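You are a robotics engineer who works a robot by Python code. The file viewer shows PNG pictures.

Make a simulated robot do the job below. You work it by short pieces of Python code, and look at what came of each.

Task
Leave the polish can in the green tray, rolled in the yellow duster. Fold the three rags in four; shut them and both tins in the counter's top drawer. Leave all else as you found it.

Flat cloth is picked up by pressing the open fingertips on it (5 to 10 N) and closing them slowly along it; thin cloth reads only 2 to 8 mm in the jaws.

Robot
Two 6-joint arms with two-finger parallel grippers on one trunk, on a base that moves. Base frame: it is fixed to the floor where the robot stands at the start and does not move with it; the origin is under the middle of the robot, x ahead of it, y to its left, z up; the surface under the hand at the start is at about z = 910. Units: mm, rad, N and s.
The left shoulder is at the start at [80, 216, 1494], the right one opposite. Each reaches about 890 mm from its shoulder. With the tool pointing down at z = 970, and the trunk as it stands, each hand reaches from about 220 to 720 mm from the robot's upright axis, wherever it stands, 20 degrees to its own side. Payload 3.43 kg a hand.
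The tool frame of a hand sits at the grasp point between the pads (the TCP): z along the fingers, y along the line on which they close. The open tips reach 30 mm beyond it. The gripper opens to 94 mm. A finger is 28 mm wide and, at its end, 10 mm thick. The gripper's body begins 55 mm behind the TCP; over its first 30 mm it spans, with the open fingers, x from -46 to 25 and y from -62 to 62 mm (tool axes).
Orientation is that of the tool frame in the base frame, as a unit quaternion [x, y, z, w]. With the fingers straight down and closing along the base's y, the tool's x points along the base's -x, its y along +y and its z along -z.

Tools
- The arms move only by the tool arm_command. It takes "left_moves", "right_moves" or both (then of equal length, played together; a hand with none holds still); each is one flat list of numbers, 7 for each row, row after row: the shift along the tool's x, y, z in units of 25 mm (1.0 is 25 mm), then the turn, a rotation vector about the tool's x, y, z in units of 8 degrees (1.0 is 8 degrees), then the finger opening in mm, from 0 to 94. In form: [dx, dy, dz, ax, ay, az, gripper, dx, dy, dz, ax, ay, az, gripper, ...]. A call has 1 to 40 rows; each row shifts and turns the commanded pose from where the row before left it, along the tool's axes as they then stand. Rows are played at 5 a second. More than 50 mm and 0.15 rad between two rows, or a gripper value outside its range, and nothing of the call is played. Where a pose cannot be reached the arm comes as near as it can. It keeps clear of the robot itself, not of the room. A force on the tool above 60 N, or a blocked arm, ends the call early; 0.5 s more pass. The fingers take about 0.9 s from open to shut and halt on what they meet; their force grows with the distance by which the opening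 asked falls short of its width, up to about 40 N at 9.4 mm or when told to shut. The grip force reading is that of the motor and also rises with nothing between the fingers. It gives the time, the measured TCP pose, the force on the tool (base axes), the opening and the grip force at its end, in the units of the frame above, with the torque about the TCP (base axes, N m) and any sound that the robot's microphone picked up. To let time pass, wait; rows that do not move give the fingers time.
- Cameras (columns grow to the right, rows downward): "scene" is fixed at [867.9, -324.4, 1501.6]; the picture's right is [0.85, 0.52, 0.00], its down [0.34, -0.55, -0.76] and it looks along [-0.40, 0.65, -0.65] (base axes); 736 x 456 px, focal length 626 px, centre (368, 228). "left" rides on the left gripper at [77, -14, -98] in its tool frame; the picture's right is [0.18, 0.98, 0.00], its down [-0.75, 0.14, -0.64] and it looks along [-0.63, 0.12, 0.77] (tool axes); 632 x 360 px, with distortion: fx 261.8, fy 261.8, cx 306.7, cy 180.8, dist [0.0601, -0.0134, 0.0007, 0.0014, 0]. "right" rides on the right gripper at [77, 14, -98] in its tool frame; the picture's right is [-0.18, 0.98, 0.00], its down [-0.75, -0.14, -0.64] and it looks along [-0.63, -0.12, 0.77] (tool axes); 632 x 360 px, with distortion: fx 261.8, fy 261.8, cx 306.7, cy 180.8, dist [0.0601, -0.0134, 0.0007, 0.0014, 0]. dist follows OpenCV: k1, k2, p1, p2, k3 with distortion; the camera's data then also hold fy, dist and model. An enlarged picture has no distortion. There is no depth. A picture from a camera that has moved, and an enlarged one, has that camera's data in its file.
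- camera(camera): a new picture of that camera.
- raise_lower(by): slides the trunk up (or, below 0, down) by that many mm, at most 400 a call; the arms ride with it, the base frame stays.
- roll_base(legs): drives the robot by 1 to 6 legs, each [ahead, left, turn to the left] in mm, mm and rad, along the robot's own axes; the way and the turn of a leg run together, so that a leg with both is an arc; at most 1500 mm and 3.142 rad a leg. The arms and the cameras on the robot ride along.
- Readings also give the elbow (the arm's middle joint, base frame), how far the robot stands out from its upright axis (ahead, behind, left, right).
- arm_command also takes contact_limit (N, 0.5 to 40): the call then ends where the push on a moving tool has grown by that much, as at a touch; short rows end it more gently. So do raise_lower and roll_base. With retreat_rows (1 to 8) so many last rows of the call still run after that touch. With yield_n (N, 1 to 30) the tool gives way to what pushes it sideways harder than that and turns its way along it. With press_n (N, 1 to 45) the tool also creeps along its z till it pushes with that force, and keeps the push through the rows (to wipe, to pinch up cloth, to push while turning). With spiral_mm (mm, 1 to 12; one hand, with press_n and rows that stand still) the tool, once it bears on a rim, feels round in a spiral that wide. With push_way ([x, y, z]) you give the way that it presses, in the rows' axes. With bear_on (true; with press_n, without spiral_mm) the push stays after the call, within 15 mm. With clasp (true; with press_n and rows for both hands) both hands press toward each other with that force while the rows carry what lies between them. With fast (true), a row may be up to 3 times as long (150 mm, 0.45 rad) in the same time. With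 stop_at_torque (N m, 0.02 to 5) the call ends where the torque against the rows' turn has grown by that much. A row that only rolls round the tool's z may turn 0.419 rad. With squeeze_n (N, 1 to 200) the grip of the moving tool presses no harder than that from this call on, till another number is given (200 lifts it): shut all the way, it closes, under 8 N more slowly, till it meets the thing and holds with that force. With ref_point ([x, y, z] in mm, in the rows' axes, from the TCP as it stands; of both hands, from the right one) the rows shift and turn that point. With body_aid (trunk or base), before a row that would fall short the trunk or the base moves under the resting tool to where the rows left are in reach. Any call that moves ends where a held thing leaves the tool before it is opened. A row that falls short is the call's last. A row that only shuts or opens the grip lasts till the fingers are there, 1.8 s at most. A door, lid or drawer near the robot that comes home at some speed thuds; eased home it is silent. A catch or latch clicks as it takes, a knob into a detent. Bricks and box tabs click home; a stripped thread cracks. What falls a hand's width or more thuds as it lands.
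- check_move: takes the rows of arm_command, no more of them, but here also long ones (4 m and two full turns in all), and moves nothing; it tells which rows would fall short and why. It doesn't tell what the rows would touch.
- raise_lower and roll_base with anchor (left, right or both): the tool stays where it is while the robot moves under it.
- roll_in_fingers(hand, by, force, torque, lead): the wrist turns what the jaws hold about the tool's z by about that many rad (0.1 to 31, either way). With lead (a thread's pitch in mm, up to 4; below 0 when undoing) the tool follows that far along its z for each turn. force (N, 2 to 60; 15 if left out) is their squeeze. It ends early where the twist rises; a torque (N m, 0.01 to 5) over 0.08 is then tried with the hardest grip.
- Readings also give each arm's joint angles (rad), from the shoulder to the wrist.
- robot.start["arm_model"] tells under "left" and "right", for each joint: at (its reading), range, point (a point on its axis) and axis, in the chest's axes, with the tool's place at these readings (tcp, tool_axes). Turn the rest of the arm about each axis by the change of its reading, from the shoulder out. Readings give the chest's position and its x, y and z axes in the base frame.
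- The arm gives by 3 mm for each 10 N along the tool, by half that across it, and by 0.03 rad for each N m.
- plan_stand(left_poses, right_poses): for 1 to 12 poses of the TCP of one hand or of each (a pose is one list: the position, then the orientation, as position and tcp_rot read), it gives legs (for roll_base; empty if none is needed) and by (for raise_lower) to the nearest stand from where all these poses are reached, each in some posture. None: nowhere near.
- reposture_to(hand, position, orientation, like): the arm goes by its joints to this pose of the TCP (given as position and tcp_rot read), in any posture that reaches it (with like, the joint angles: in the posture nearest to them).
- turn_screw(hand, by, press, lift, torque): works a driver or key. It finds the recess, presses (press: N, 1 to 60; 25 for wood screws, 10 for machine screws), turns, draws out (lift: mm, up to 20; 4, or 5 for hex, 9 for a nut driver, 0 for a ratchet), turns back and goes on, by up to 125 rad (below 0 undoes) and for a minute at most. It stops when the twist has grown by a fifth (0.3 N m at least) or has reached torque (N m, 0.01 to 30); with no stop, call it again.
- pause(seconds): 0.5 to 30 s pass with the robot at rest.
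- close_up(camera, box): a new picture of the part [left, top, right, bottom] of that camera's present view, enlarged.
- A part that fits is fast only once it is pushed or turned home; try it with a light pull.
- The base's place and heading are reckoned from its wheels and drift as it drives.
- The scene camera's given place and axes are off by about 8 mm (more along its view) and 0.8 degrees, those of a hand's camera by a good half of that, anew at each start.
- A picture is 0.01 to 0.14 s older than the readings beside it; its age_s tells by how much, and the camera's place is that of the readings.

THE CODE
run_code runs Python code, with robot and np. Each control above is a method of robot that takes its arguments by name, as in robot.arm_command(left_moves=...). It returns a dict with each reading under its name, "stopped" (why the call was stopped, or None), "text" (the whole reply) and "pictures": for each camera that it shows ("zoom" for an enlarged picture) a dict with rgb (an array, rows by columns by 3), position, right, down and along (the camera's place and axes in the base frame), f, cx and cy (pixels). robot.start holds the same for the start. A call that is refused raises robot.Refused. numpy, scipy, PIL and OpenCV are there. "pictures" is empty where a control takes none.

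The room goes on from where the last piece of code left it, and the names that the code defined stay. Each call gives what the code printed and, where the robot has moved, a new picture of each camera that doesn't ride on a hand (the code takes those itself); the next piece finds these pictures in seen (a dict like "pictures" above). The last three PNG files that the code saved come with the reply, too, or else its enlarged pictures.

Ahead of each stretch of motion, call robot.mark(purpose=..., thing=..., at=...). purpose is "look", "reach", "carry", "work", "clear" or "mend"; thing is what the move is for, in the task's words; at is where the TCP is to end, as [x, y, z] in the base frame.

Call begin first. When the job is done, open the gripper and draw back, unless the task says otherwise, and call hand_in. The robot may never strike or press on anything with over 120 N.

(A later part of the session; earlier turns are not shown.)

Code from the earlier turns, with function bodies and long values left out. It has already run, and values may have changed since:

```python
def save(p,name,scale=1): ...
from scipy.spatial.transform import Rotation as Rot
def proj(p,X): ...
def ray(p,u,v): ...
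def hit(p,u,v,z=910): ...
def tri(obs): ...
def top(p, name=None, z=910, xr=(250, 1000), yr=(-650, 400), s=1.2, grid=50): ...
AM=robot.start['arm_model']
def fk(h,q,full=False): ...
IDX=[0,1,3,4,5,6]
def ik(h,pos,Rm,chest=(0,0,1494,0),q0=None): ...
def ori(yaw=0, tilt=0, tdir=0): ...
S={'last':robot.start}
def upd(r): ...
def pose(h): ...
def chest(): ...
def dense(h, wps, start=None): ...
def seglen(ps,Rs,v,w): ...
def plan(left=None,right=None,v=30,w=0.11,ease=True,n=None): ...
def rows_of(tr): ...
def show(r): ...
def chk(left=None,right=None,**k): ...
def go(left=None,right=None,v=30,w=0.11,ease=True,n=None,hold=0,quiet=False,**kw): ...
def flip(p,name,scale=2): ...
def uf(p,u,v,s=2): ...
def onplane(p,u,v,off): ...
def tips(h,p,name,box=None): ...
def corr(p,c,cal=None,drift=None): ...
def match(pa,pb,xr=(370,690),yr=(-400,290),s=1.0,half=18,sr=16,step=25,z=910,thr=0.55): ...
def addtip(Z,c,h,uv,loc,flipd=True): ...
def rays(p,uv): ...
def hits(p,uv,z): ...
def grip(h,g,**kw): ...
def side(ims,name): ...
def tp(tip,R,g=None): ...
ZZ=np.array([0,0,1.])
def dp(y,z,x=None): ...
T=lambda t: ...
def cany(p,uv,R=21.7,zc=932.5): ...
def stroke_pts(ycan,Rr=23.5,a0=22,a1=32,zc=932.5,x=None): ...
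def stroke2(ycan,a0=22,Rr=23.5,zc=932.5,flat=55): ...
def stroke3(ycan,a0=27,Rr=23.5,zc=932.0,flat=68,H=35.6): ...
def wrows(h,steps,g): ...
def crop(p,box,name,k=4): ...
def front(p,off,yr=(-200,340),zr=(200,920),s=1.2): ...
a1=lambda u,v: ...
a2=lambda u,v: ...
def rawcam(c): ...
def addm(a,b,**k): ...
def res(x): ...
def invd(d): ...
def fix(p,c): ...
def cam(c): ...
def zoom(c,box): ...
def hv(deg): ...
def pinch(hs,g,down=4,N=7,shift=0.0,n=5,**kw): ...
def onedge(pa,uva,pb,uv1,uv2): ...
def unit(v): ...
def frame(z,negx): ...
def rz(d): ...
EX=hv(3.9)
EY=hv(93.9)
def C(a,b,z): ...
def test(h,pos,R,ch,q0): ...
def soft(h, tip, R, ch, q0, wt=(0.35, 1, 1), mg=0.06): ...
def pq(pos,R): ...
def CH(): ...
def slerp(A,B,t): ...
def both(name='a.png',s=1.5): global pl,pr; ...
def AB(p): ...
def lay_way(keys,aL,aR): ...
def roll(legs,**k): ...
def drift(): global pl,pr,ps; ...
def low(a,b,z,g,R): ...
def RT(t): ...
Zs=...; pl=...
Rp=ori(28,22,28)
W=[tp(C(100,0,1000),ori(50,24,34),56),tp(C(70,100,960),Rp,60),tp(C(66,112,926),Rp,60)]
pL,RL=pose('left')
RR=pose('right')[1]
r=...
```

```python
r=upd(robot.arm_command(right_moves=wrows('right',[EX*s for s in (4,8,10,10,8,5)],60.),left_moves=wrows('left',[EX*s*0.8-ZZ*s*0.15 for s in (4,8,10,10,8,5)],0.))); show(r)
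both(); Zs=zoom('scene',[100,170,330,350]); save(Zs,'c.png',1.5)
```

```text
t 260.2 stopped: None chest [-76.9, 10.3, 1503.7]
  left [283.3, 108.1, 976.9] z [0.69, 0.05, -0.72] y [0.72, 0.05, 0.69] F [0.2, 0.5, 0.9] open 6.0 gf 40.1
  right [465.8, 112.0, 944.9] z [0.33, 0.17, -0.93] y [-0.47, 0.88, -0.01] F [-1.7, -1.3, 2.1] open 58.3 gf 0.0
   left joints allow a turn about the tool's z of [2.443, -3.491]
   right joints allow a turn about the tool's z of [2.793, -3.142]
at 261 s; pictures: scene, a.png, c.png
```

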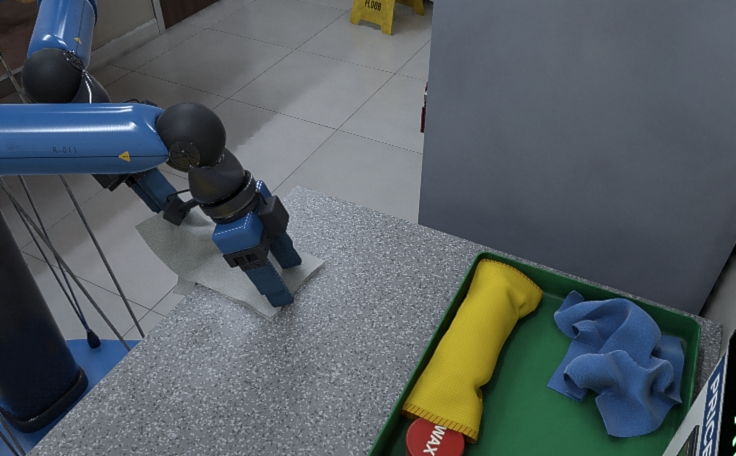

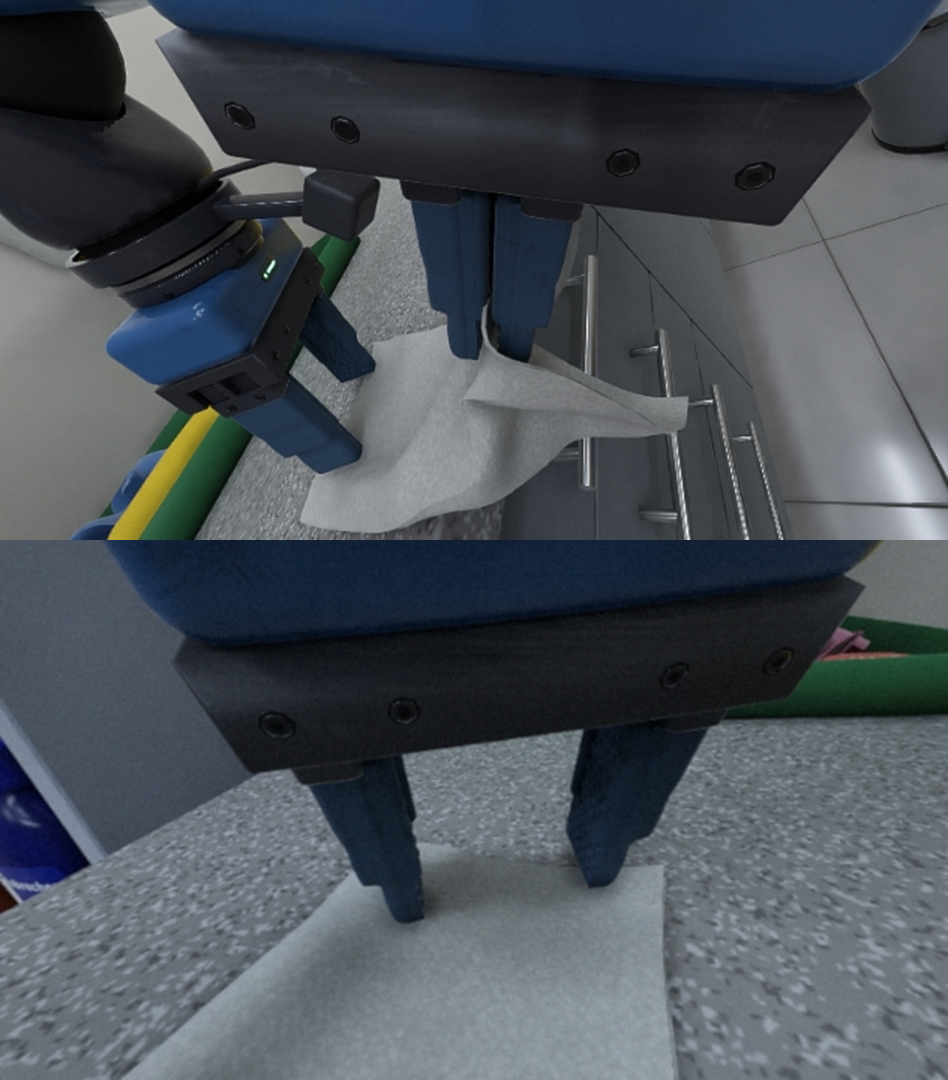

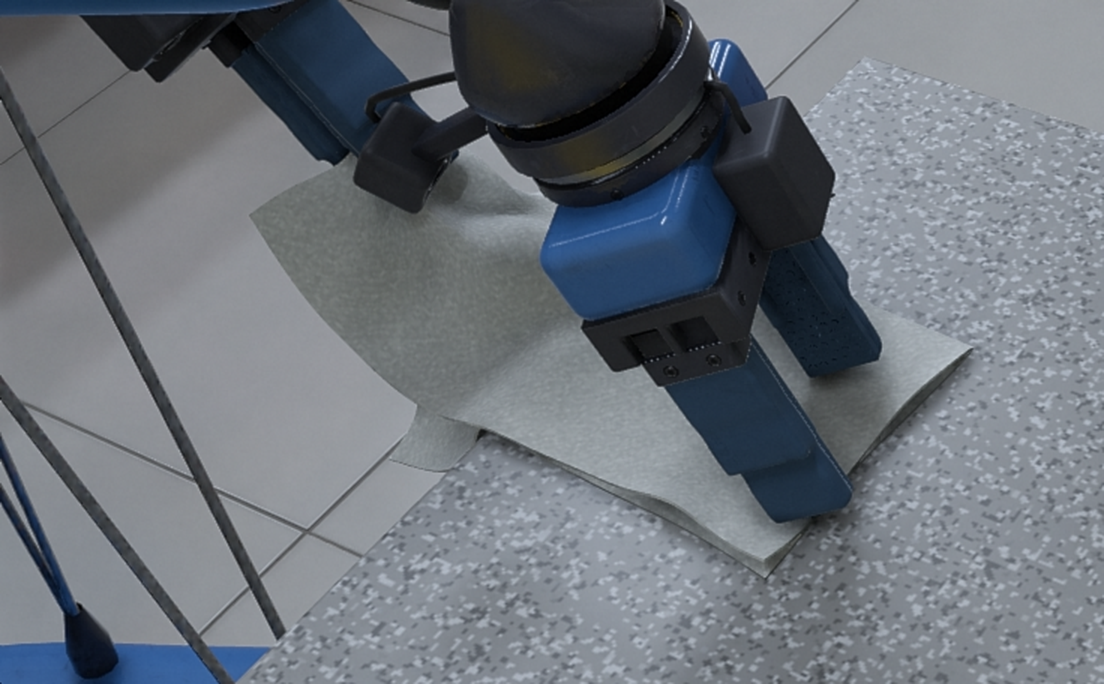

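```python
st=(4,8,10,11,11,11,11,9,6)
r=upd(robot.arm_command(right_moves=wrows('right',[EX*s for s in st],60.),left_moves=wrows('left',[EX*s*0.73-ZZ*s*0.22 for s in st],0.))); show(r)
both(); Zs=zoom('scene',[130,170,360,350]); save(Zs,'c.png',1.5)
```

```text
t 266.7 stopped: None chest [-77.0, 10.1, 1503.7]
  left [342.2, 112.6, 959.0] z [0.69, 0.05, -0.72] y [0.72, 0.05, 0.69] F [-0.1, 1.0, 1.2] open 6.0 gf 40.9
  right [546.1, 117.5, 944.8] z [0.33, 0.17, -0.93] y [-0.47, 0.88, -0.01] F [-1.6, -1.4, 3.0] open 58.3 gf 0.0
   left joints allow a turn about the tool's z of [2.094, -3.665]
   right joints allow a turn about the tool's z of [2.793, -2.967]
at 268 s; pictures: scene, a.png, c.png
```

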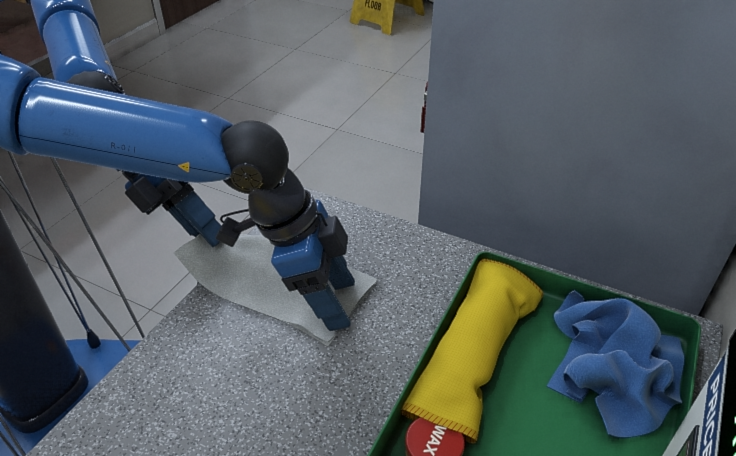

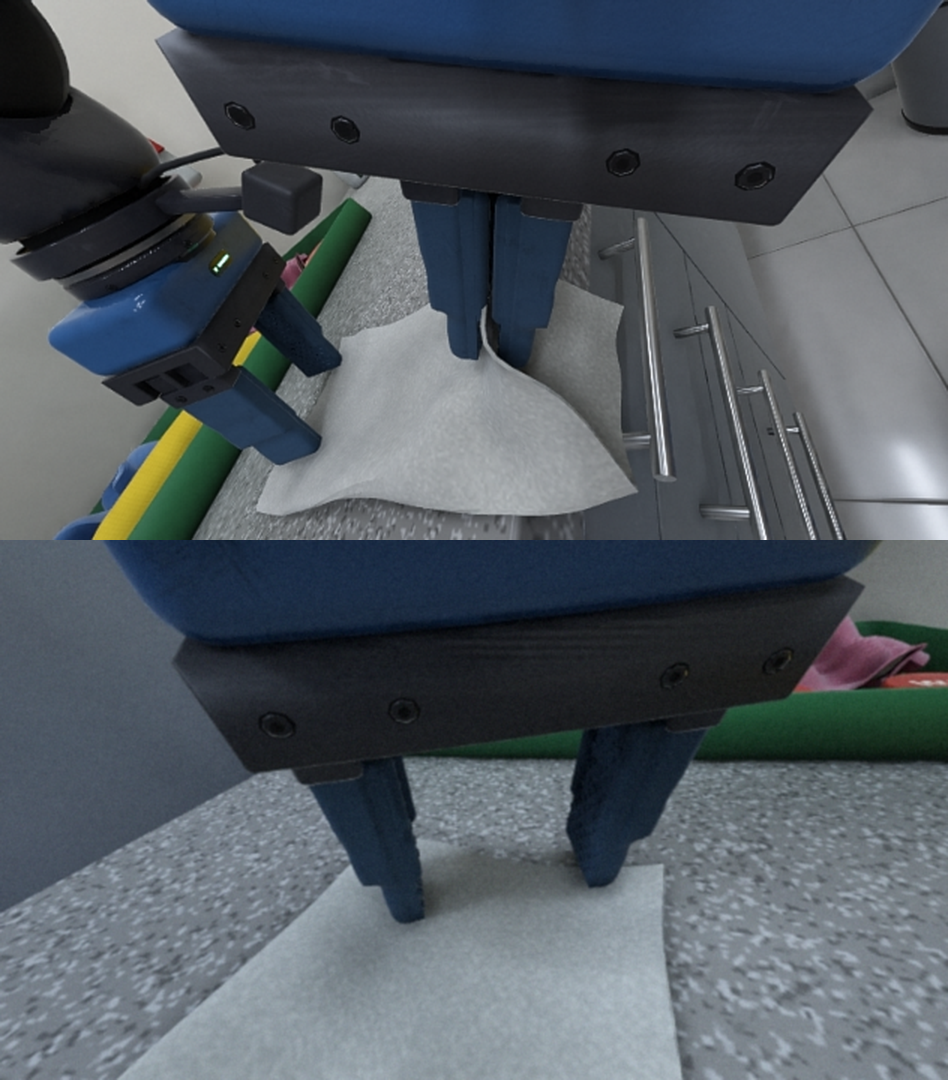

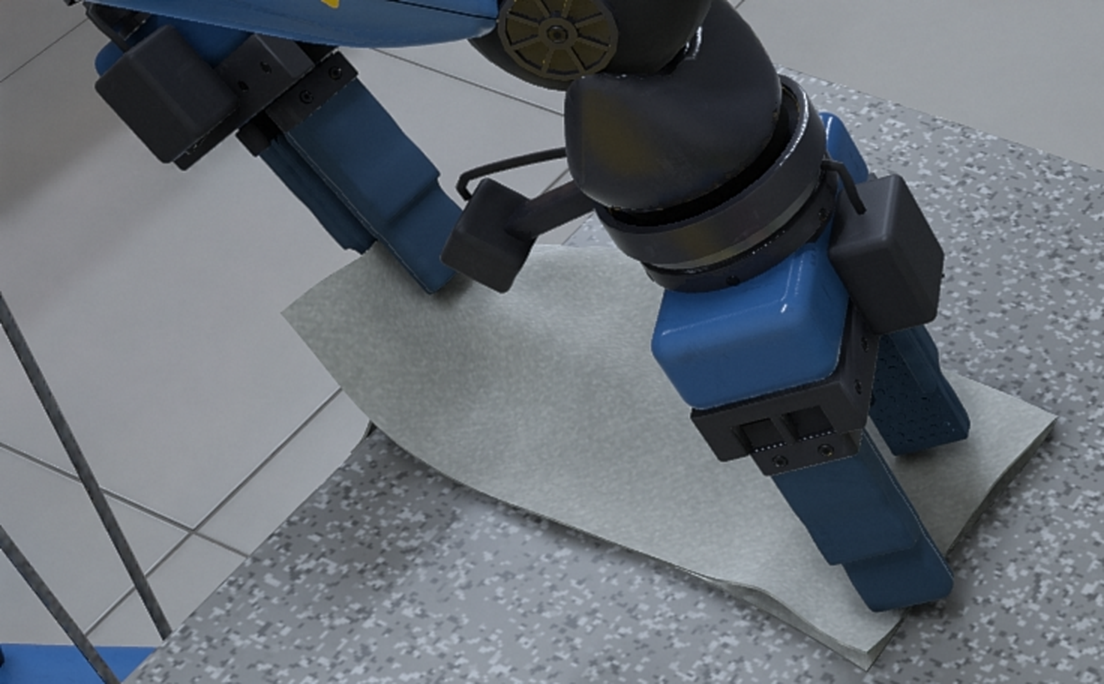

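```python
for uv in [(868,668),(1057,419)]: print('far',AB(hit(Zs,uv[0]/1.5,uv[1]/1.5,913)))
for nm,uv in [('right corner',(623,305)),('hem',(620,400)),('crease corner',(637,491))]:
    d=ray(pl,*uf(pl,*uv,1.5)[1:]); o=pl['position']
    print(nm,[AB(o+d*((z-o[2])/d[2])).tolist() for z in (905,895,885,875)])
def side_R(h,hd,t):
    # fingers lean by t toward the counter, headed inward by hd; closing axis in the vertical plane; camera outward
    s=-1 if h=='left' else 1
    return ori(3.9+s*(90+hd),t,3.9+s*hd)
def spin(R,deg): return Rot.from_rotvec(EY*np.radians(deg)).as_matrix()@R
for hd,t in [(20,80),(30,78),(30,70)]:
    Lp=[];Rp_=[]
    for h,b,Lx in (('left',140,Lp),('right',80,Rp_)):
        R=side_R(h,hd,t)
        for a,z,sp in [(-45,905,0),(-8,910,0),(-50,1000,50),(65,930,95)]: Lx.append(pq(*tp(C(a,b,z),spin(R,sp))[:2]))
    print(hd,t,robot.plan_stand(left_poses=Lp,right_poses=Rp_)['text'].replace('\n',' '))
```

```text
far [206.9  48.9 913. ]
far [210.2 172.5 913. ]
right corner [[-36.3, 94.0, 905.0], [-31.0, 85.7, 895.0], [-25.7, 77.5, 885.0], [-20.4, 69.3, 875.0]]
hem [[-33.8, 132.2, 905.0], [-28.3, 127.2, 895.0], [-22.8, 122.2, 885.0], [-17.2, 117.3, 875.0]]
crease corner [[-38.0, 159.1, 905.0], [-32.8, 156.4, 895.0], [-27.6, 153.7, 885.0], [-22.4, 151.0, 875.0]]
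20 80 legs: None by: None
30 78 legs: [[75.0, 75.0, 0.0]] by: 0.0
30 70 legs: [[75.0, 75.0, 0.0]] by: 0.0
at 271 s; pictures: scene
```

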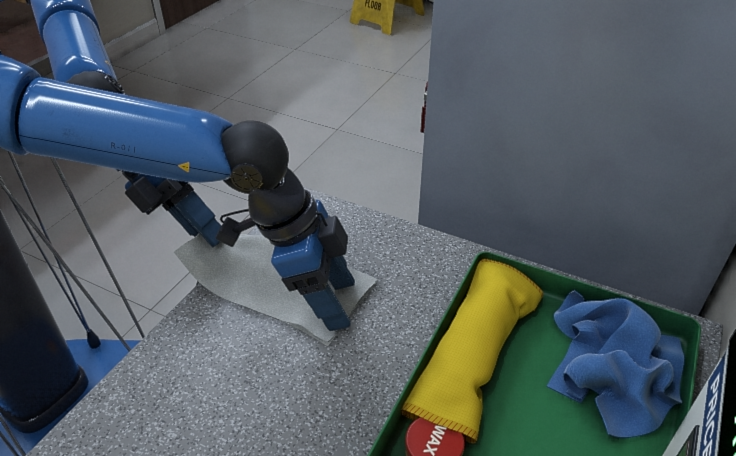

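```python
st=(3,4,3)
r=upd(robot.arm_command(right_moves=wrows('right',[EX*s for s in st],60.),left_moves=wrows('left',[EX*s*0.9+EY*s*1.0-ZZ*s*0.3 for s in st],0.)))
pR,RR=pose('right')
RgR=side_R('right',30,78); RgL=side_R('left',30,78)
W=[(pR+35*ZZ,RR,60),tp(C(130,30,1000),ori(60,32,30),56),tp(C(30,-15,990),ori(95,55,33),52),tp(C(-55,-10,945),RgR,50)]
r=chk(right=W)
if 'every row' in r['text']:
    robot.mark(purpose='reach',thing='grey rag, overhanging end',at=[float(x) for x in W[-1][0]])
    r=go(right=W)
both(); Zs=zoom('scene',[130,170,400,360]); save(Zs,'c.png',1.5)
```

```text
21 rows: right hand would fall short: row 19, 20, 21 (row 19: joint 6 at its end (1 is at the shoulder); short by 7.0 mm and 0.035 rad; another posture of the arm reaches the last pose; with body_aid the robot looks for a place from which the rows are in reach)
at 277 s; pictures: scene, a.png, c.png
```

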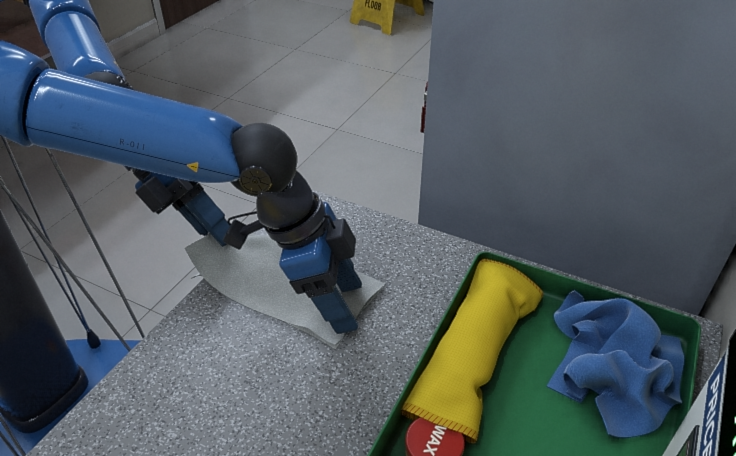

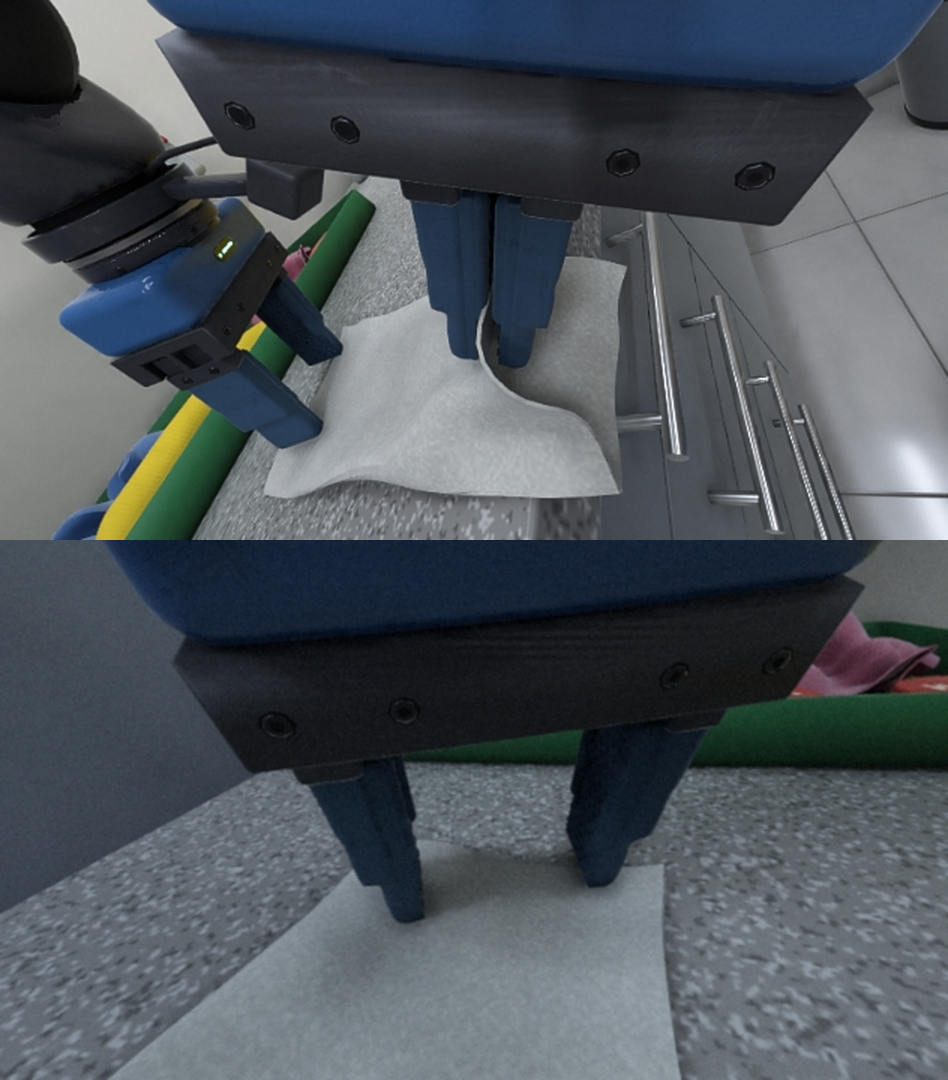

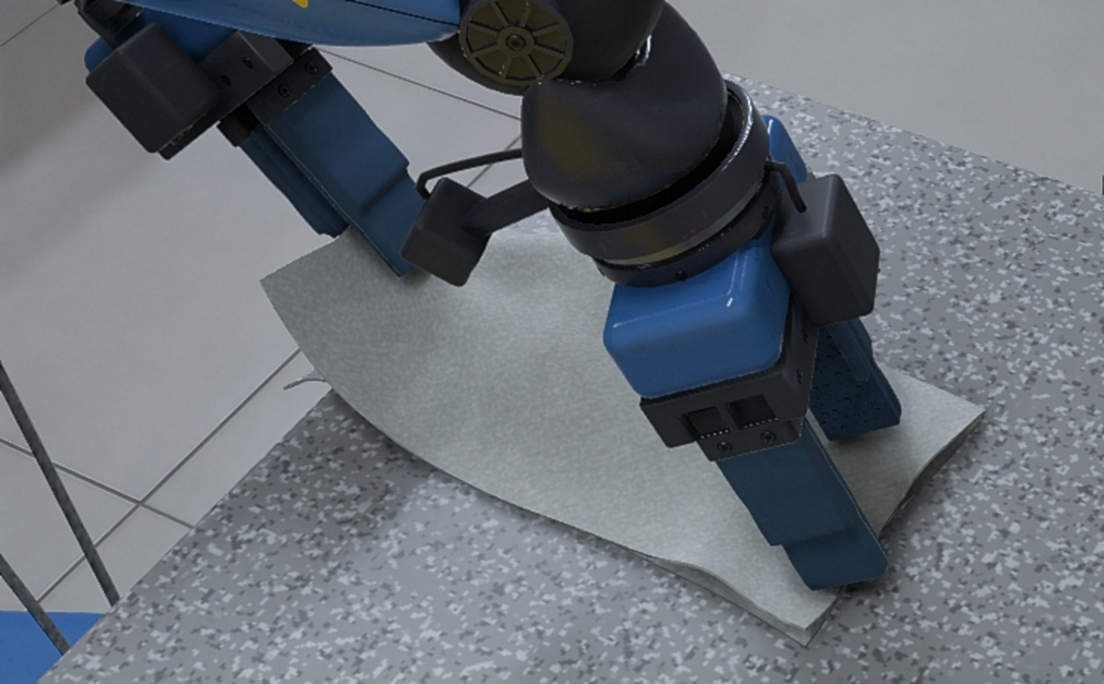

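```python
print('bottom corner',AB(tri([uf(pl,627,266,1.5),(Zs,284/1.5,389/1.5)])[0]))
d=ray(pl,*uf(pl,622,494,1.5)[1:]); o=pl['position']; print([AB(o+d*((z-o[2])/d[2])).tolist() for z in (905,895,885)])
for uv in [(808,645),(985,409)]: print('far',AB(hit(Zs,uv[0]/1.5,uv[1]/1.5,913)))
qL=S['last']['left_joint angles']; qR=S['last']['right_joint angles']
def f2keys(h,b,hd,t):
    R=side_R(h,hd,t); return [tp(C(a,b,z),spin(R,sp)) for a,z,sp in [(-45,905,0),(-8,910,0),(-55,1000,45),(10,1000,70),(65,930,95)]]
for ch in [(-76,110,1504,0),(-76,110,1400,0),(0,110,1504,0),(-40,110,1450,0),(-120,110,1400,0)]:
  for hd,t in [(30,78),(22,75)]:
    print(ch,hd,t); q=np.array(qR)
    for p,R,g in f2keys('right',80,hd,t):
        q,e,el=ik('right',p,R,ch,q); print('    err %.0f'%e,q[IDX].round(2),'wrist',(p-205*R[:,2]-np.array(ch[:3])).round(),'el',(el-np.array(ch[:3])).round())
```

```text
bottom corner [-25.8  74.6 893.4]
[[-26.4, 169.7, 905.0], [-20.8, 167.1, 895.0], [-15.2, 164.5, 885.0]]
far [217.7  49.  913. ]
far [221.5 171.6 913. ]
(-76, 110, 1504, 0) 30 78
    err 20 [-0.6  -0.41  1.43 -2.86 -0.35  1.31] wrist [ 207. -161. -550.] el [ -13. -279. -346.]
    err 28 [-0.55 -0.35  1.42 -2.86 -0.28  1.29] wrist [ 244. -159. -545.] el [   4. -262. -353.]
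    err 0 [-0.28 -0.38  2.13 -2.71  1.16  1.46] wrist [ 290. -156. -329.] el [ -17. -243. -350.]
    err 0 [-0.19  0.04  1.84 -2.64  1.68  1.65] wrist [ 439. -146. -300.] el [ 130. -206. -360.]
    err 0 [-0.16  0.47  0.98 -2.6   1.71  1.63] wrist [ 581. -136. -380.] el [ 274. -185. -306.]
(-76, 110, 1504, 0) 22 75
    err 0 [-0.63 -0.42  1.46 -2.55 -0.31  1.05] wrist [ 194. -132. -538.] el [ -12. -283. -346.]
    err 0 [-0.52 -0.35  1.44 -2.86 -0.23  1.32] wrist [ 231. -130. -533.] el [   1. -260. -353.]
    err 9 [-0.36 -0.35  2.16 -2.86  1.23  1.63] wrist [ 288. -126. -312.] el [  -5. -247. -353.]
    err 0 [-0.27  0.08  1.83 -2.79  1.76  1.75] wrist [ 444. -115. -285.] el [ 144. -198. -358.]
    err 0 [-0.21  0.52  0.93 -2.72  1.75  1.69] wrist [ 592. -105. -370.] el [ 288. -171. -295.]
(-76, 110, 1400, 0) 30 78
    err 0 [-0.4  -0.55  1.86 -1.31  0.19 -0.31] wrist [ 207. -161. -446.] el [ -66. -278. -328.]
    err 0 [-0.33 -0.47  1.83 -1.62  0.25 -0.01] wrist [ 244. -159. -441.] el [ -43. -258. -340.]
    err 0 [-0.28 -0.3   2.41 -2.75  1.49  1.61] wrist [ 290. -156. -225.] el [  10. -236. -357.]
    err 0 [-0.19  0.14  2.06 -2.6   1.97  1.82] wrist [ 439. -146. -196.] el [ 165. -199. -354.]
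    err 0 [-0.16  0.45  1.35 -2.54  2.    1.82] wrist [ 581. -136. -276.] el [ 267. -186. -311.]
(-76, 110, 1400, 0) 22 75
    err 0 [-0.63 -0.56  1.9  -1.34 -0.18 -0.18] wrist [ 194. -132. -434.] el [ -50. -310. -327.]
    err 0 [-0.52 -0.48  1.88 -0.6  -0.11 -0.96] wrist [ 231. -130. -429.] el [ -36. -282. -339.]
    err 0 [-0.41 -0.25  2.43  0.19 -1.59 -1.37] wrist [ 288. -126. -208.] el [  30. -237. -360.]
    err 9 [-0.27  0.17  2.06  0.4  -2.01 -1.27] wrist [ 444. -115. -181.] el [ 173. -190. -351.]
    err 12 [-0.21  0.49  1.29  0.48 -2.01 -1.3 ] wrist [ 592. -105. -266.] el [ 279. -173. -302.]
(0, 110, 1504, 0) 30 78
    err 0 [-0.81 -0.54  1.47 -2.66 -0.48  1.19] wrist [ 131. -161. -550.] el [ -28. -329. -329.]
    err 7 [-0.67 -0.49  1.47 -2.86 -0.39  1.33] wrist [ 168. -159. -545.] el [ -29. -301. -337.]
    err 0 [-0.42 -0.6   2.26 -2.78  1.02  1.57] wrist [ 214. -156. -329.] el [ -78. -286. -321.]
    err 0 [-0.24 -0.16  2.05 -2.66  1.67  1.7 ] wrist [ 363. -146. -300.] el [  58. -221. -363.]
    err 0 [-0.18  0.22  1.36 -2.58  1.8   1.72] wrist [ 505. -136. -380.] el [ 193. -195. -345.]
(0, 110, 1504, 0) 22 75
    err 0 [-1.14 -0.53  1.51 -1.88 -0.7   0.61] wrist [ 118. -132. -538.] el [  17. -354. -331.]
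    err 0 [-0.85 -0.49  1.52 -2.14 -0.46  0.73] wrist [ 155. -130. -533.] el [ -11. -320. -337.]
    err 18 [-0.45 -0.56  2.28 -2.86  1.13  1.68] wrist [ 212. -126. -312.] el [ -66. -286. -326.]
    err 0 [-0.33 -0.12  2.05 -2.8   1.76  1.82] wrist [ 368. -115. -285.] el [  75. -217. -364.]
    err 0 [-0.25  0.27  1.32 -2.69  1.86  1.79] wrist [ 516. -105. -370.] el [ 208. -183. -339.]
(-40, 110, 1450, 0) 30 78
    err 7 [-0.63 -0.57  1.7  -2.86 -0.24  1.31] wrist [ 171. -161. -496.] el [ -53. -312. -325.]
    err 16 [-0.57 -0.5   1.69 -2.86 -0.16  1.29] wrist [ 208. -159. -491.] el [ -39. -292. -336.]
    err 0 [-0.33 -0.46  2.36 -2.76  1.27  1.57] wrist [ 254. -156. -275.] el [ -42. -258. -341.]
    err 0 [-0.21 -0.01  2.07 -2.63  1.84  1.76] wrist [ 403. -146. -246.] el [ 111. -209. -363.]
    err 0 [-0.17  0.33  1.37 -2.56  1.91  1.78] wrist [ 545. -136. -326.] el [ 230. -190. -331.]
(-40, 110, 1450, 0) 22 75
    err 0 [-0.82 -0.57  1.73 -1.9  -0.37  0.45] wrist [ 158. -132. -484.] el [ -32. -335. -325.]
    err 0 [-0.64 -0.5   1.72 -2.   -0.2   0.49] wrist [ 195. -130. -479.] el [ -34. -301. -335.]
    err 15 [-0.38 -0.42  2.37 -2.86  1.37  1.69] wrist [ 252. -126. -258.] el [ -26. -258. -346.]
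    err 0 [-0.3   0.04  2.06 -2.77  1.93  1.84] wrist [ 408. -115. -231.] el [ 128. -201. -361.]
    err 0 [-0.23  0.38  1.32 -2.68  1.97  1.82] wrist [ 556. -105. -316.] el [ 245. -177. -322.]
(-120, 110, 1400, 0) 30 78
    err 0 [-0.31 -0.45  1.8  -1.59  0.28 -0.04] wrist [ 251. -161. -446.] el [ -37. -253. -343.]
    err 0 [-0.27 -0.35  1.76 -1.74  0.32  0.11] wrist [ 288. -159. -441.] el [  -8. -240. -353.]
    err 0 [-0.23 -0.18  2.31 -2.72  1.52  1.58] wrist [ 334. -156. -225.] el [  53. -222. -363.]
    err 0 [-0.17  0.25  1.91 -2.6   1.94  1.78] wrist [ 483. -146. -196.] el [ 202. -194. -342.]
    err 0 [-0.14  0.59  1.11 -2.57  1.93  1.76] wrist [ 625. -136. -276.] el [ 309. -182. -281.]
(-120, 110, 1400, 0) 22 75
    err 0 [-0.49 -0.46  1.85 -0.37 -0.09 -1.2 ] wrist [ 238. -132. -434.] el [ -33. -275. -341.]
    err 0 [-0.41 -0.37  1.81  0.27 -0.14 -1.85] wrist [ 275. -130. -429.] el [  -9. -255. -351.]
    err 0 [-0.34 -0.13  2.33  0.23 -1.62 -1.42] wrist [ 332. -126. -208.] el [  69. -219. -364.]
    err 4 [-0.24  0.29  1.9   0.4  -2.01 -1.31] wrist [ 488. -115. -181.] el [ 213. -183. -337.]
    err 0 [-0.2   0.65  1.04  0.45 -1.97 -1.36] wrist [ 636. -105. -266.] el [ 323. -168. -267.]
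at 277 s; pictures: none, as the robot has not moved
```

```python
LO=np.array([AM['right']['range'][i][0] for i in IDX]); HI=np.array([AM['right']['range'][i][1] for i in IDX])
def track(h,way,ch,q0):
    q=np.array(q0,float); Q=[];E=[]
    for p,R in way:
        q,e,el=ik(h,p,R,ch,q); Q.append(q[IDX].copy()); E.append(e)
    return np.array(Q),max(E)
def f2path(h,b,hd,t,spE):
    R=side_R(h,hd,t); ks=[(65,930,1),(45,975,0.88),(10,1000,0.75),(-25,1008,0.6),(-55,1000,0.45),(-35,960,0.2),(-8,912,0),(-8,900,0),(-45,900,0)]
    return [tp(C(a,b,z),spin(R,f*spE))[:2] for a,z,f in ks]
res=[]
for bx in (-120,-76,-30):
  for cz in (1350,1420,1500):
    for hd in (15,30,45,58):
      for t in (58,68,78):
        ch=(bx,110,cz,0); way=f2path('right',78,hd,t,t+12)
        Q,e=track('right',way,ch,[0,0.4,0,1.2,0.3,-1.8,-1.3])
        mg=min((Q-LO).min(),(HI-Q).min()); sg=np.abs(Q[:,4]).min(); w=way[-1][0]-205*way[-1][1][:,2]-np.array(ch[:3])
        if e<1: res.append((bx,cz,hd,t,round(mg,2),round(sg,2),round(np.abs(np.diff(Q,axis=0)).max(),2),w.round().tolist(),round(Q[0,2],2)))
for x in res:
    if x[5]>0.3: print(x)
```

```text
(-120, 1350, 45, 78, np.float64(0.0), np.float64(0.83), np.float64(0.65), [291.0, -208.0, -401.0], np.float64(1.27))
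(-120, 1350, 58, 68, np.float64(0.01), np.float64(1.2), np.float64(0.45), [339.0, -227.0, -362.0], np.float64(1.07))
(-120, 1420, 15, 68, np.float64(0.02), np.float64(0.32), np.float64(0.65), [236.0, -106.0, -432.0], np.float64(1.19))
(-120, 1420, 30, 58, np.float64(0.03), np.float64(0.58), np.float64(0.53), [277.0, -146.0, -395.0], np.float64(1.13))
(-120, 1420, 30, 68, np.float64(0.07), np.float64(0.35), np.float64(0.6), [261.0, -157.0, -432.0], np.float64(1.14))
(-120, 1420, 45, 58, np.float64(0.05), np.float64(0.87), np.float64(0.42), [311.0, -185.0, -395.0], np.float64(0.97))
(-120, 1420, 45, 68, np.float64(0.06), np.float64(0.79), np.float64(0.54), [299.0, -199.0, -432.0], np.float64(1.0))
(-120, 1420, 58, 58, np.float64(0.04), np.float64(1.15), np.float64(0.52), [348.0, -211.0, -395.0], np.float64(0.71))
(-120, 1500, 15, 58, np.float64(0.22), np.float64(0.35), np.float64(0.55), [254.0, -100.0, -475.0], np.float64(0.89))
(-120, 1500, 15, 78, np.float64(0.26), np.float64(0.33), np.float64(1.13), [225.0, -110.0, -551.0], np.float64(0.91))
(-120, 1500, 30, 58, np.float64(0.24), np.float64(0.37), np.float64(0.52), [277.0, -146.0, -475.0], np.float64(0.79))
(-120, 1500, 45, 58, np.float64(0.12), np.float64(0.72), np.float64(0.71), [311.0, -185.0, -475.0], np.float64(0.45))
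(-76, 1420, 45, 58, np.float64(0.02), np.float64(0.82), np.float64(0.44), [267.0, -185.0, -395.0], np.float64(1.23))
(-76, 1420, 45, 68, np.float64(0.01), np.float64(0.76), np.float64(0.56), [255.0, -199.0, -432.0], np.float64(1.25))
(-76, 1420, 58, 58, np.float64(0.01), np.float64(1.13), np.float64(0.39), [304.0, -211.0, -395.0], np.float64(1.04))
(-76, 1500, 15, 58, np.float64(0.17), np.float64(0.38), np.float64(0.54), [210.0, -100.0, -475.0], np.float64(1.16))
(-76, 1500, 15, 78, np.float64(0.22), np.float64(0.43), np.float64(1.61), [181.0, -110.0, -551.0], np.float64(1.17))
(-76, 1500, 30, 78, np.float64(0.27), np.float64(0.39), np.float64(1.52), [207.0, -163.0, -551.0], np.float64(1.12))
(-76, 1500, 45, 58, np.float64(0.1), np.float64(0.68), np.float64(0.46), [267.0, -185.0, -475.0], np.float64(0.9))
(-30, 1500, 15, 58, np.float64(0.14), np.float64(0.47), np.float64(0.55), [164.0, -100.0, -475.0], np.float64(1.37))
(-30, 1500, 15, 68, np.float64(0.16), np.float64(0.46), np.float64(0.95), [146.0, -106.0, -512.0], np.float64(1.37))
(-30, 1500, 15, 78, np.float64(0.19), np.float64(0.57), np.float64(1.11), [135.0, -110.0, -551.0], np.float64(1.38))
(-30, 1500, 30, 78, np.float64(0.25), np.float64(0.31), np.float64(1.11), [161.0, -163.0, -551.0], np.float64(1.34))
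(-30, 1500, 45, 58, np.float64(0.07), np.float64(0.62), np.float64(0.48), [221.0, -185.0, -475.0], np.float64(1.17))
at 277 s; pictures: none, as the robot has not moved
```

```python
pL,RL=pose('left'); print(AB(pL+30*RL[:,2]))
W=[tp(C(5,150,946),RL,0),tp(C(5,172,945),RL,0)]
r=chk(W)
robot.mark(purpose='mend',thing='grey rag, first crease',at=[float(x) for x in W[-1][0]])
r=go(W,v=12)
both(); Zs=zoom('scene',[130,170,400,360]); save(Zs,'c.png',1.5)
```

```text
[  7.  123.5 934.8]
4 rows: every row is in reach
left miss [ 1.4 -0.   0.3] ang 0.2
t 281.7 stopped: None chest [-76.7, 10.1, 1503.7]
  left [346.2, 170.5, 966.9] z [0.7, 0.05, -0.72] y [0.72, 0.05, 0.7] F [4.4, -2.9, 0.3] open 5.8 gf 38.8
  right [556.0, 119.1, 944.9] z [0.33, 0.18, -0.93] y [-0.47, 0.88, -0.0] F [-3.1, -1.3, 3.5] open 58.1 gf 0.1
   left joints allow a turn about the tool's z of [1.92, -4.014]
at 283 s; pictures: scene, a.png, c.png
```

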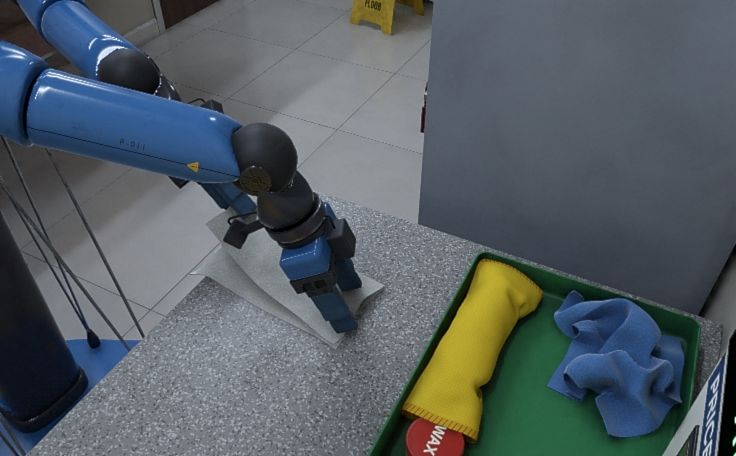

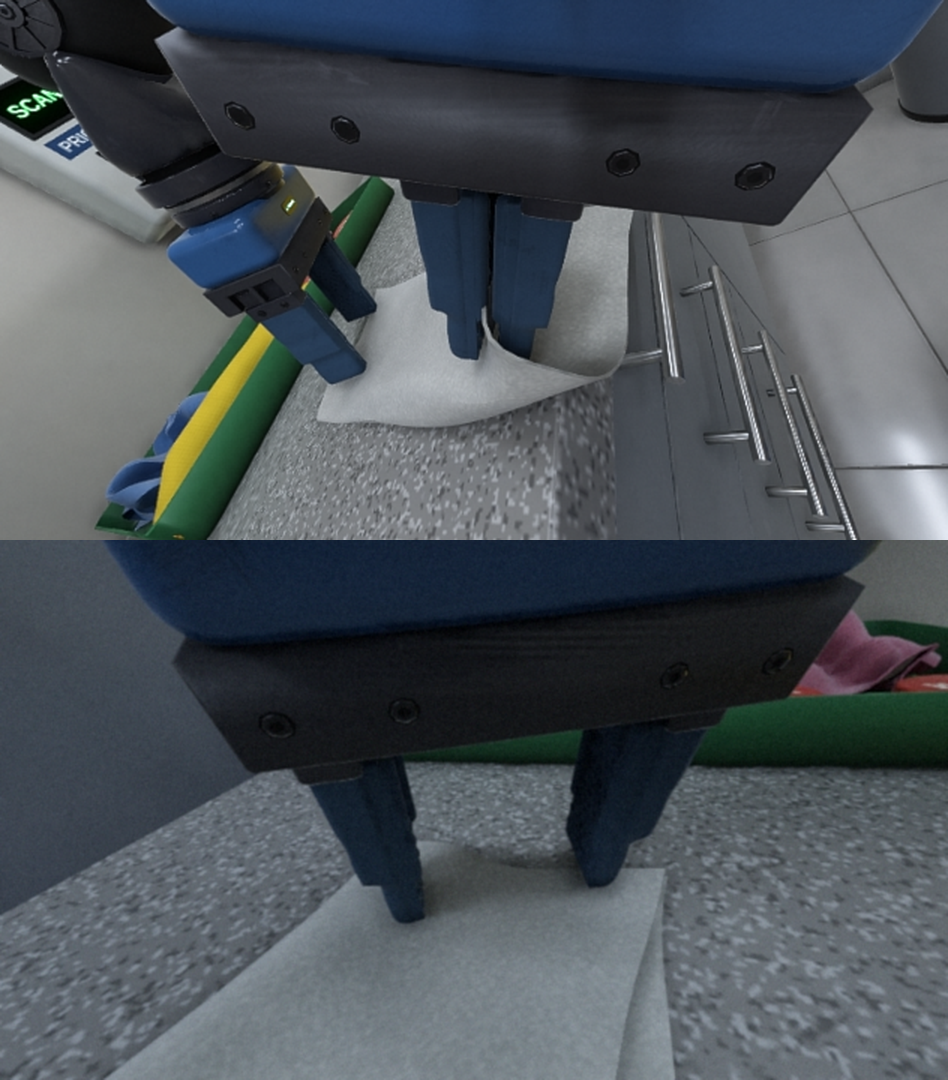

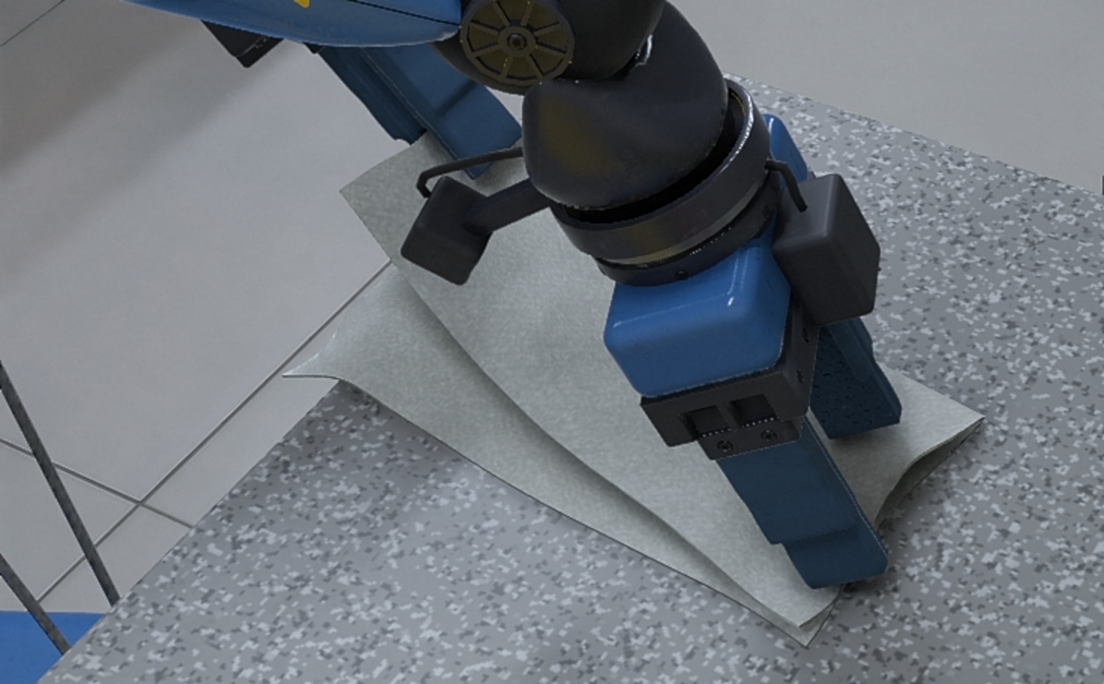

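```python
d=ray(pl,*uf(pl,615,378,1.5)[1:]); o=pl['position']; print([AB(o+d*((z-o[2])/d[2])).tolist() for z in (915,905,895)])
print('bottom edge',[AB(hit(Zs,u/1.5,v/1.5,911.5)).tolist() for u,v in [(340,380),(500,480),(700,583)]])
W=[tp(C(7,165,931),RL,0),tp(C(4,137,927),RL,0)]
r=go(W,v=10)
both(); Zs=zoom('scene',[130,170,400,360]); save(Zs,'c.png',1.5)
```

```text
[[-25.5, 182.7, 915.0], [-19.8, 177.0, 905.0], [-14.1, 171.3, 895.0]]
bottom edge [[3.7, 75.4, 911.5], [85.0, 62.4, 911.5], [171.9, 55.7, 911.5]]
left miss [-1.6  0.9 -0.8] ang 0.2
t 287.5 stopped: None chest [-76.9, 10.1, 1503.7]
  left [344.6, 136.4, 947.8] z [0.69, 0.05, -0.72] y [0.72, 0.05, 0.69] F [1.1, 2.5, 3.0] open 5.8 gf 40.6
  right [556.6, 118.9, 944.9] z [0.33, 0.17, -0.93] y [-0.47, 0.88, -0.0] F [-1.0, -1.7, 2.6] open 58.3 gf 0.1
   left joints allow a turn about the tool's z of [2.094, -3.84]
at 288 s; pictures: scene, a.png, c.png
```

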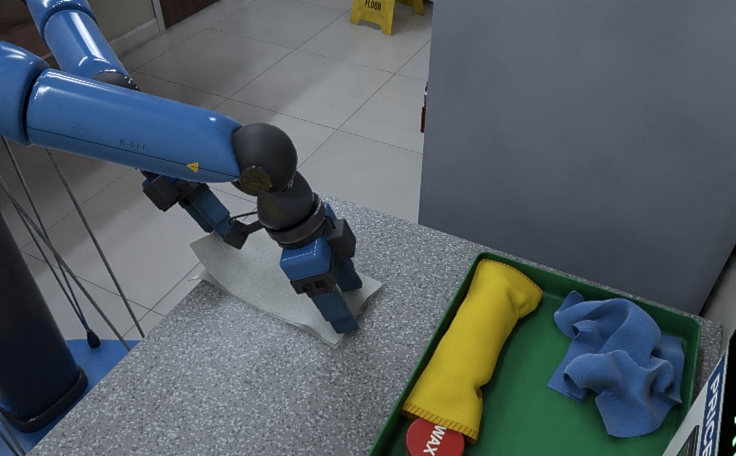

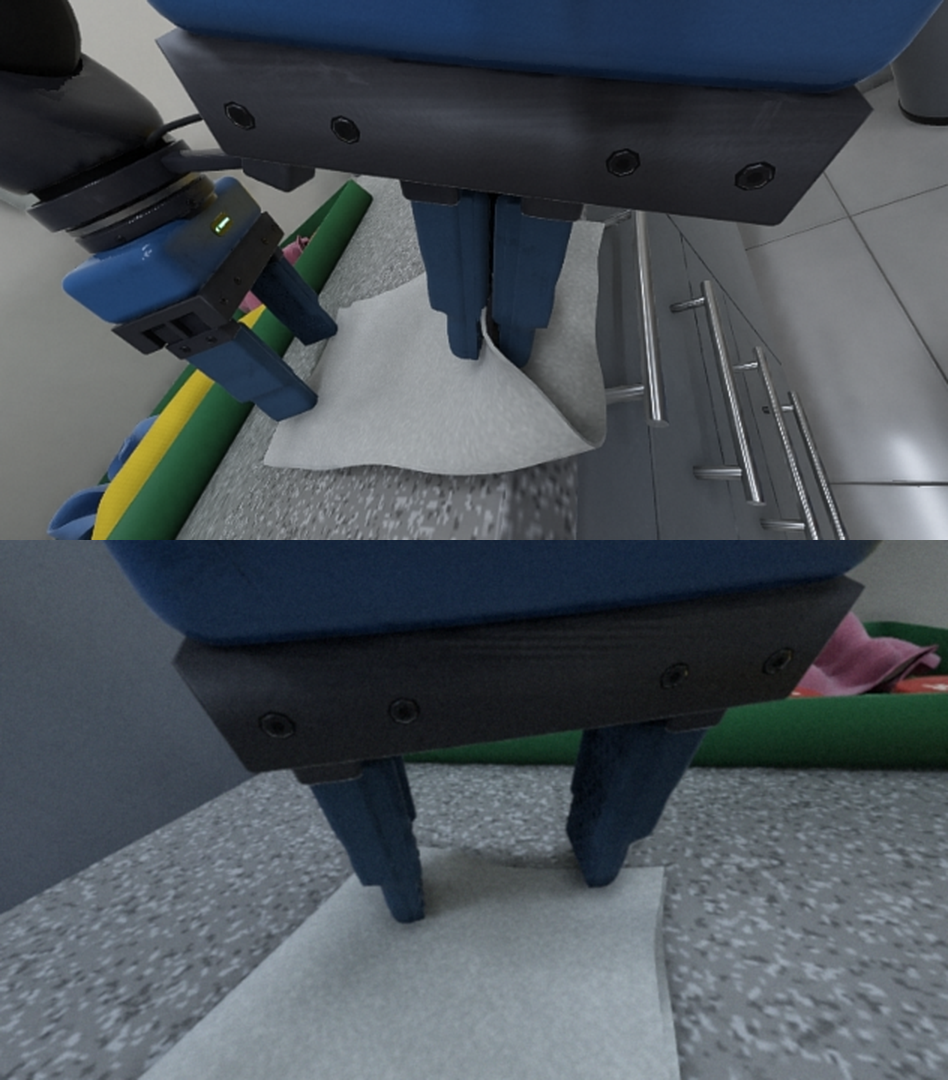

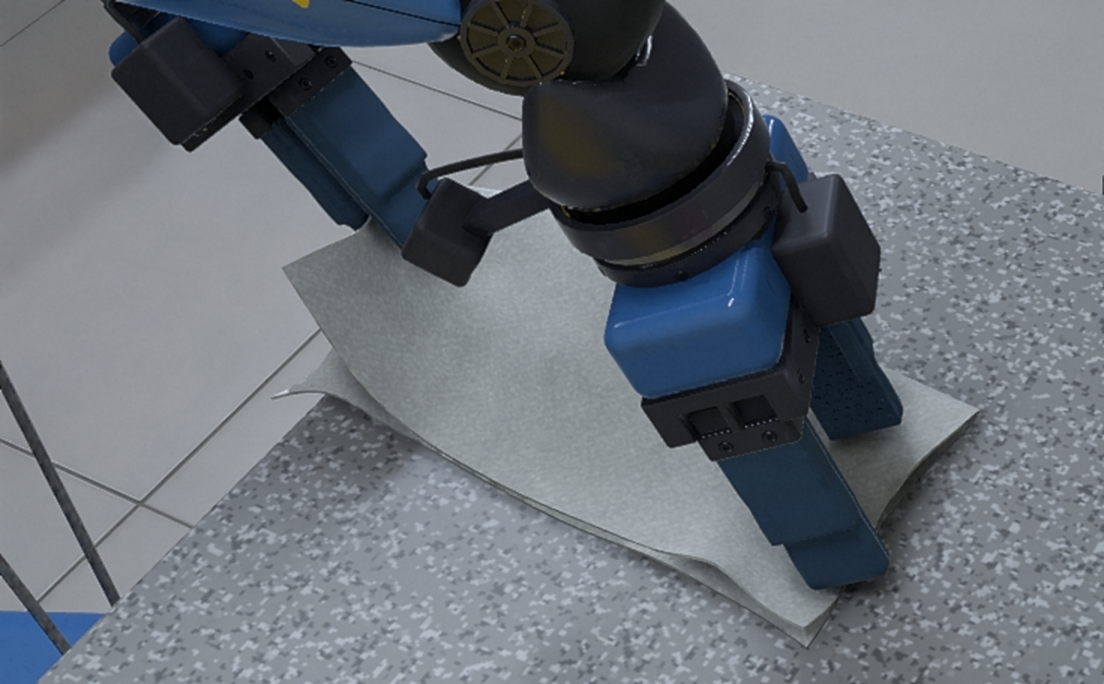

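```python
pL,RL=pose('left'); pR,RR=pose('right')
HD,TT=42,62
RgR=side_R('right',HD,TT); RgL=side_R('left',HD,TT)
rel=[(pL-9*EY,RL,0),(pL-10*EY+RL[:,1]*11,RL,28),(pL-10*EY+RL[:,1]*11-34*EX+2*ZZ,RL,30)]
# final places are given for the base 100 mm further left
Lw=[tp(C(-55,115,950),slerp(RL,RgL,0.3),40),tp(C(-60,100,952),slerp(RL,RgL,0.6),48),tp(C(-62,88,945),slerp(RL,RgL,0.85),54),tp(C(-62,80,935),RgL,56)]
Rw=[(pR+35*ZZ,RR,60),tp(C(130,30,1000),ori(62,30,35),56),tp(C(30,-30,985),ori(105,48,42),56),tp(C(-62,-40,935),RgR,56)]
r=chk([rel[-1]]+Lw,[(pR+ZZ,RR,60)]+Rw)
```

```text
23 rows: every row is in reach
at 292 s; pictures: scene
```

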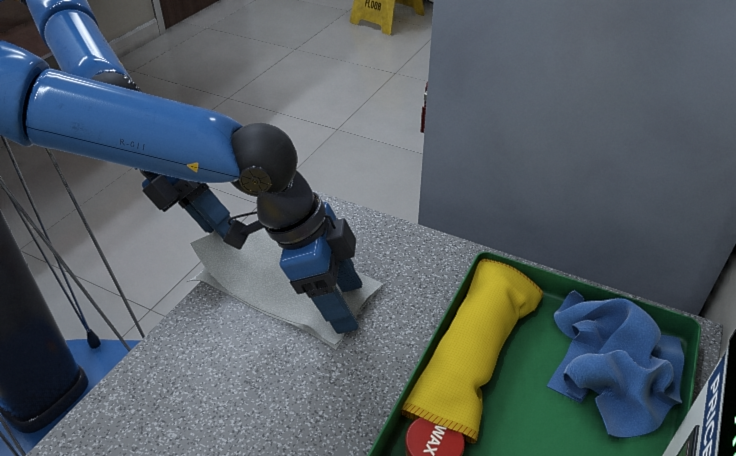

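```python
robot.mark(purpose='mend',thing='grey rag, new grip on both corners',at=[float(x) for x in Lw[-1][0]+np.array([0,90,0])])
r=go(rel,n=8,quiet=True)
r=go(Lw,Rw,quiet=True); print(r['stopped'])
r=roll([[0,90,0]])
drift(); both(); Zs=zoom('scene',[130,170,400,360]); save(Zs,'c.png',1.5)
```

```text
None
roll stopped: None
t 301.7 stopped: None chest [-76.6, 99.9, 1503.7]
  left [284.3, 181.0, 948.9] z [0.7, -0.54, -0.47] y [0.37, -0.29, 0.88] F [0.0, 0.8, 0.1] open 56.8 gf 0.0
  right [293.1, 27.4, 946.7] z [0.62, 0.63, -0.47] y [-0.33, -0.33, -0.88] F [3.9, -0.3, -1.2] open 55.4 gf 0.0
   left_mean force [0.5, 0.61, 0.8]
   right_mean force [3.16, -1.74, -1.63]
left 25 [0.74 0.41 0.  ] [0.42 0.5  0.  ]
at 302 s; pictures: scene, a.png, c.png
```

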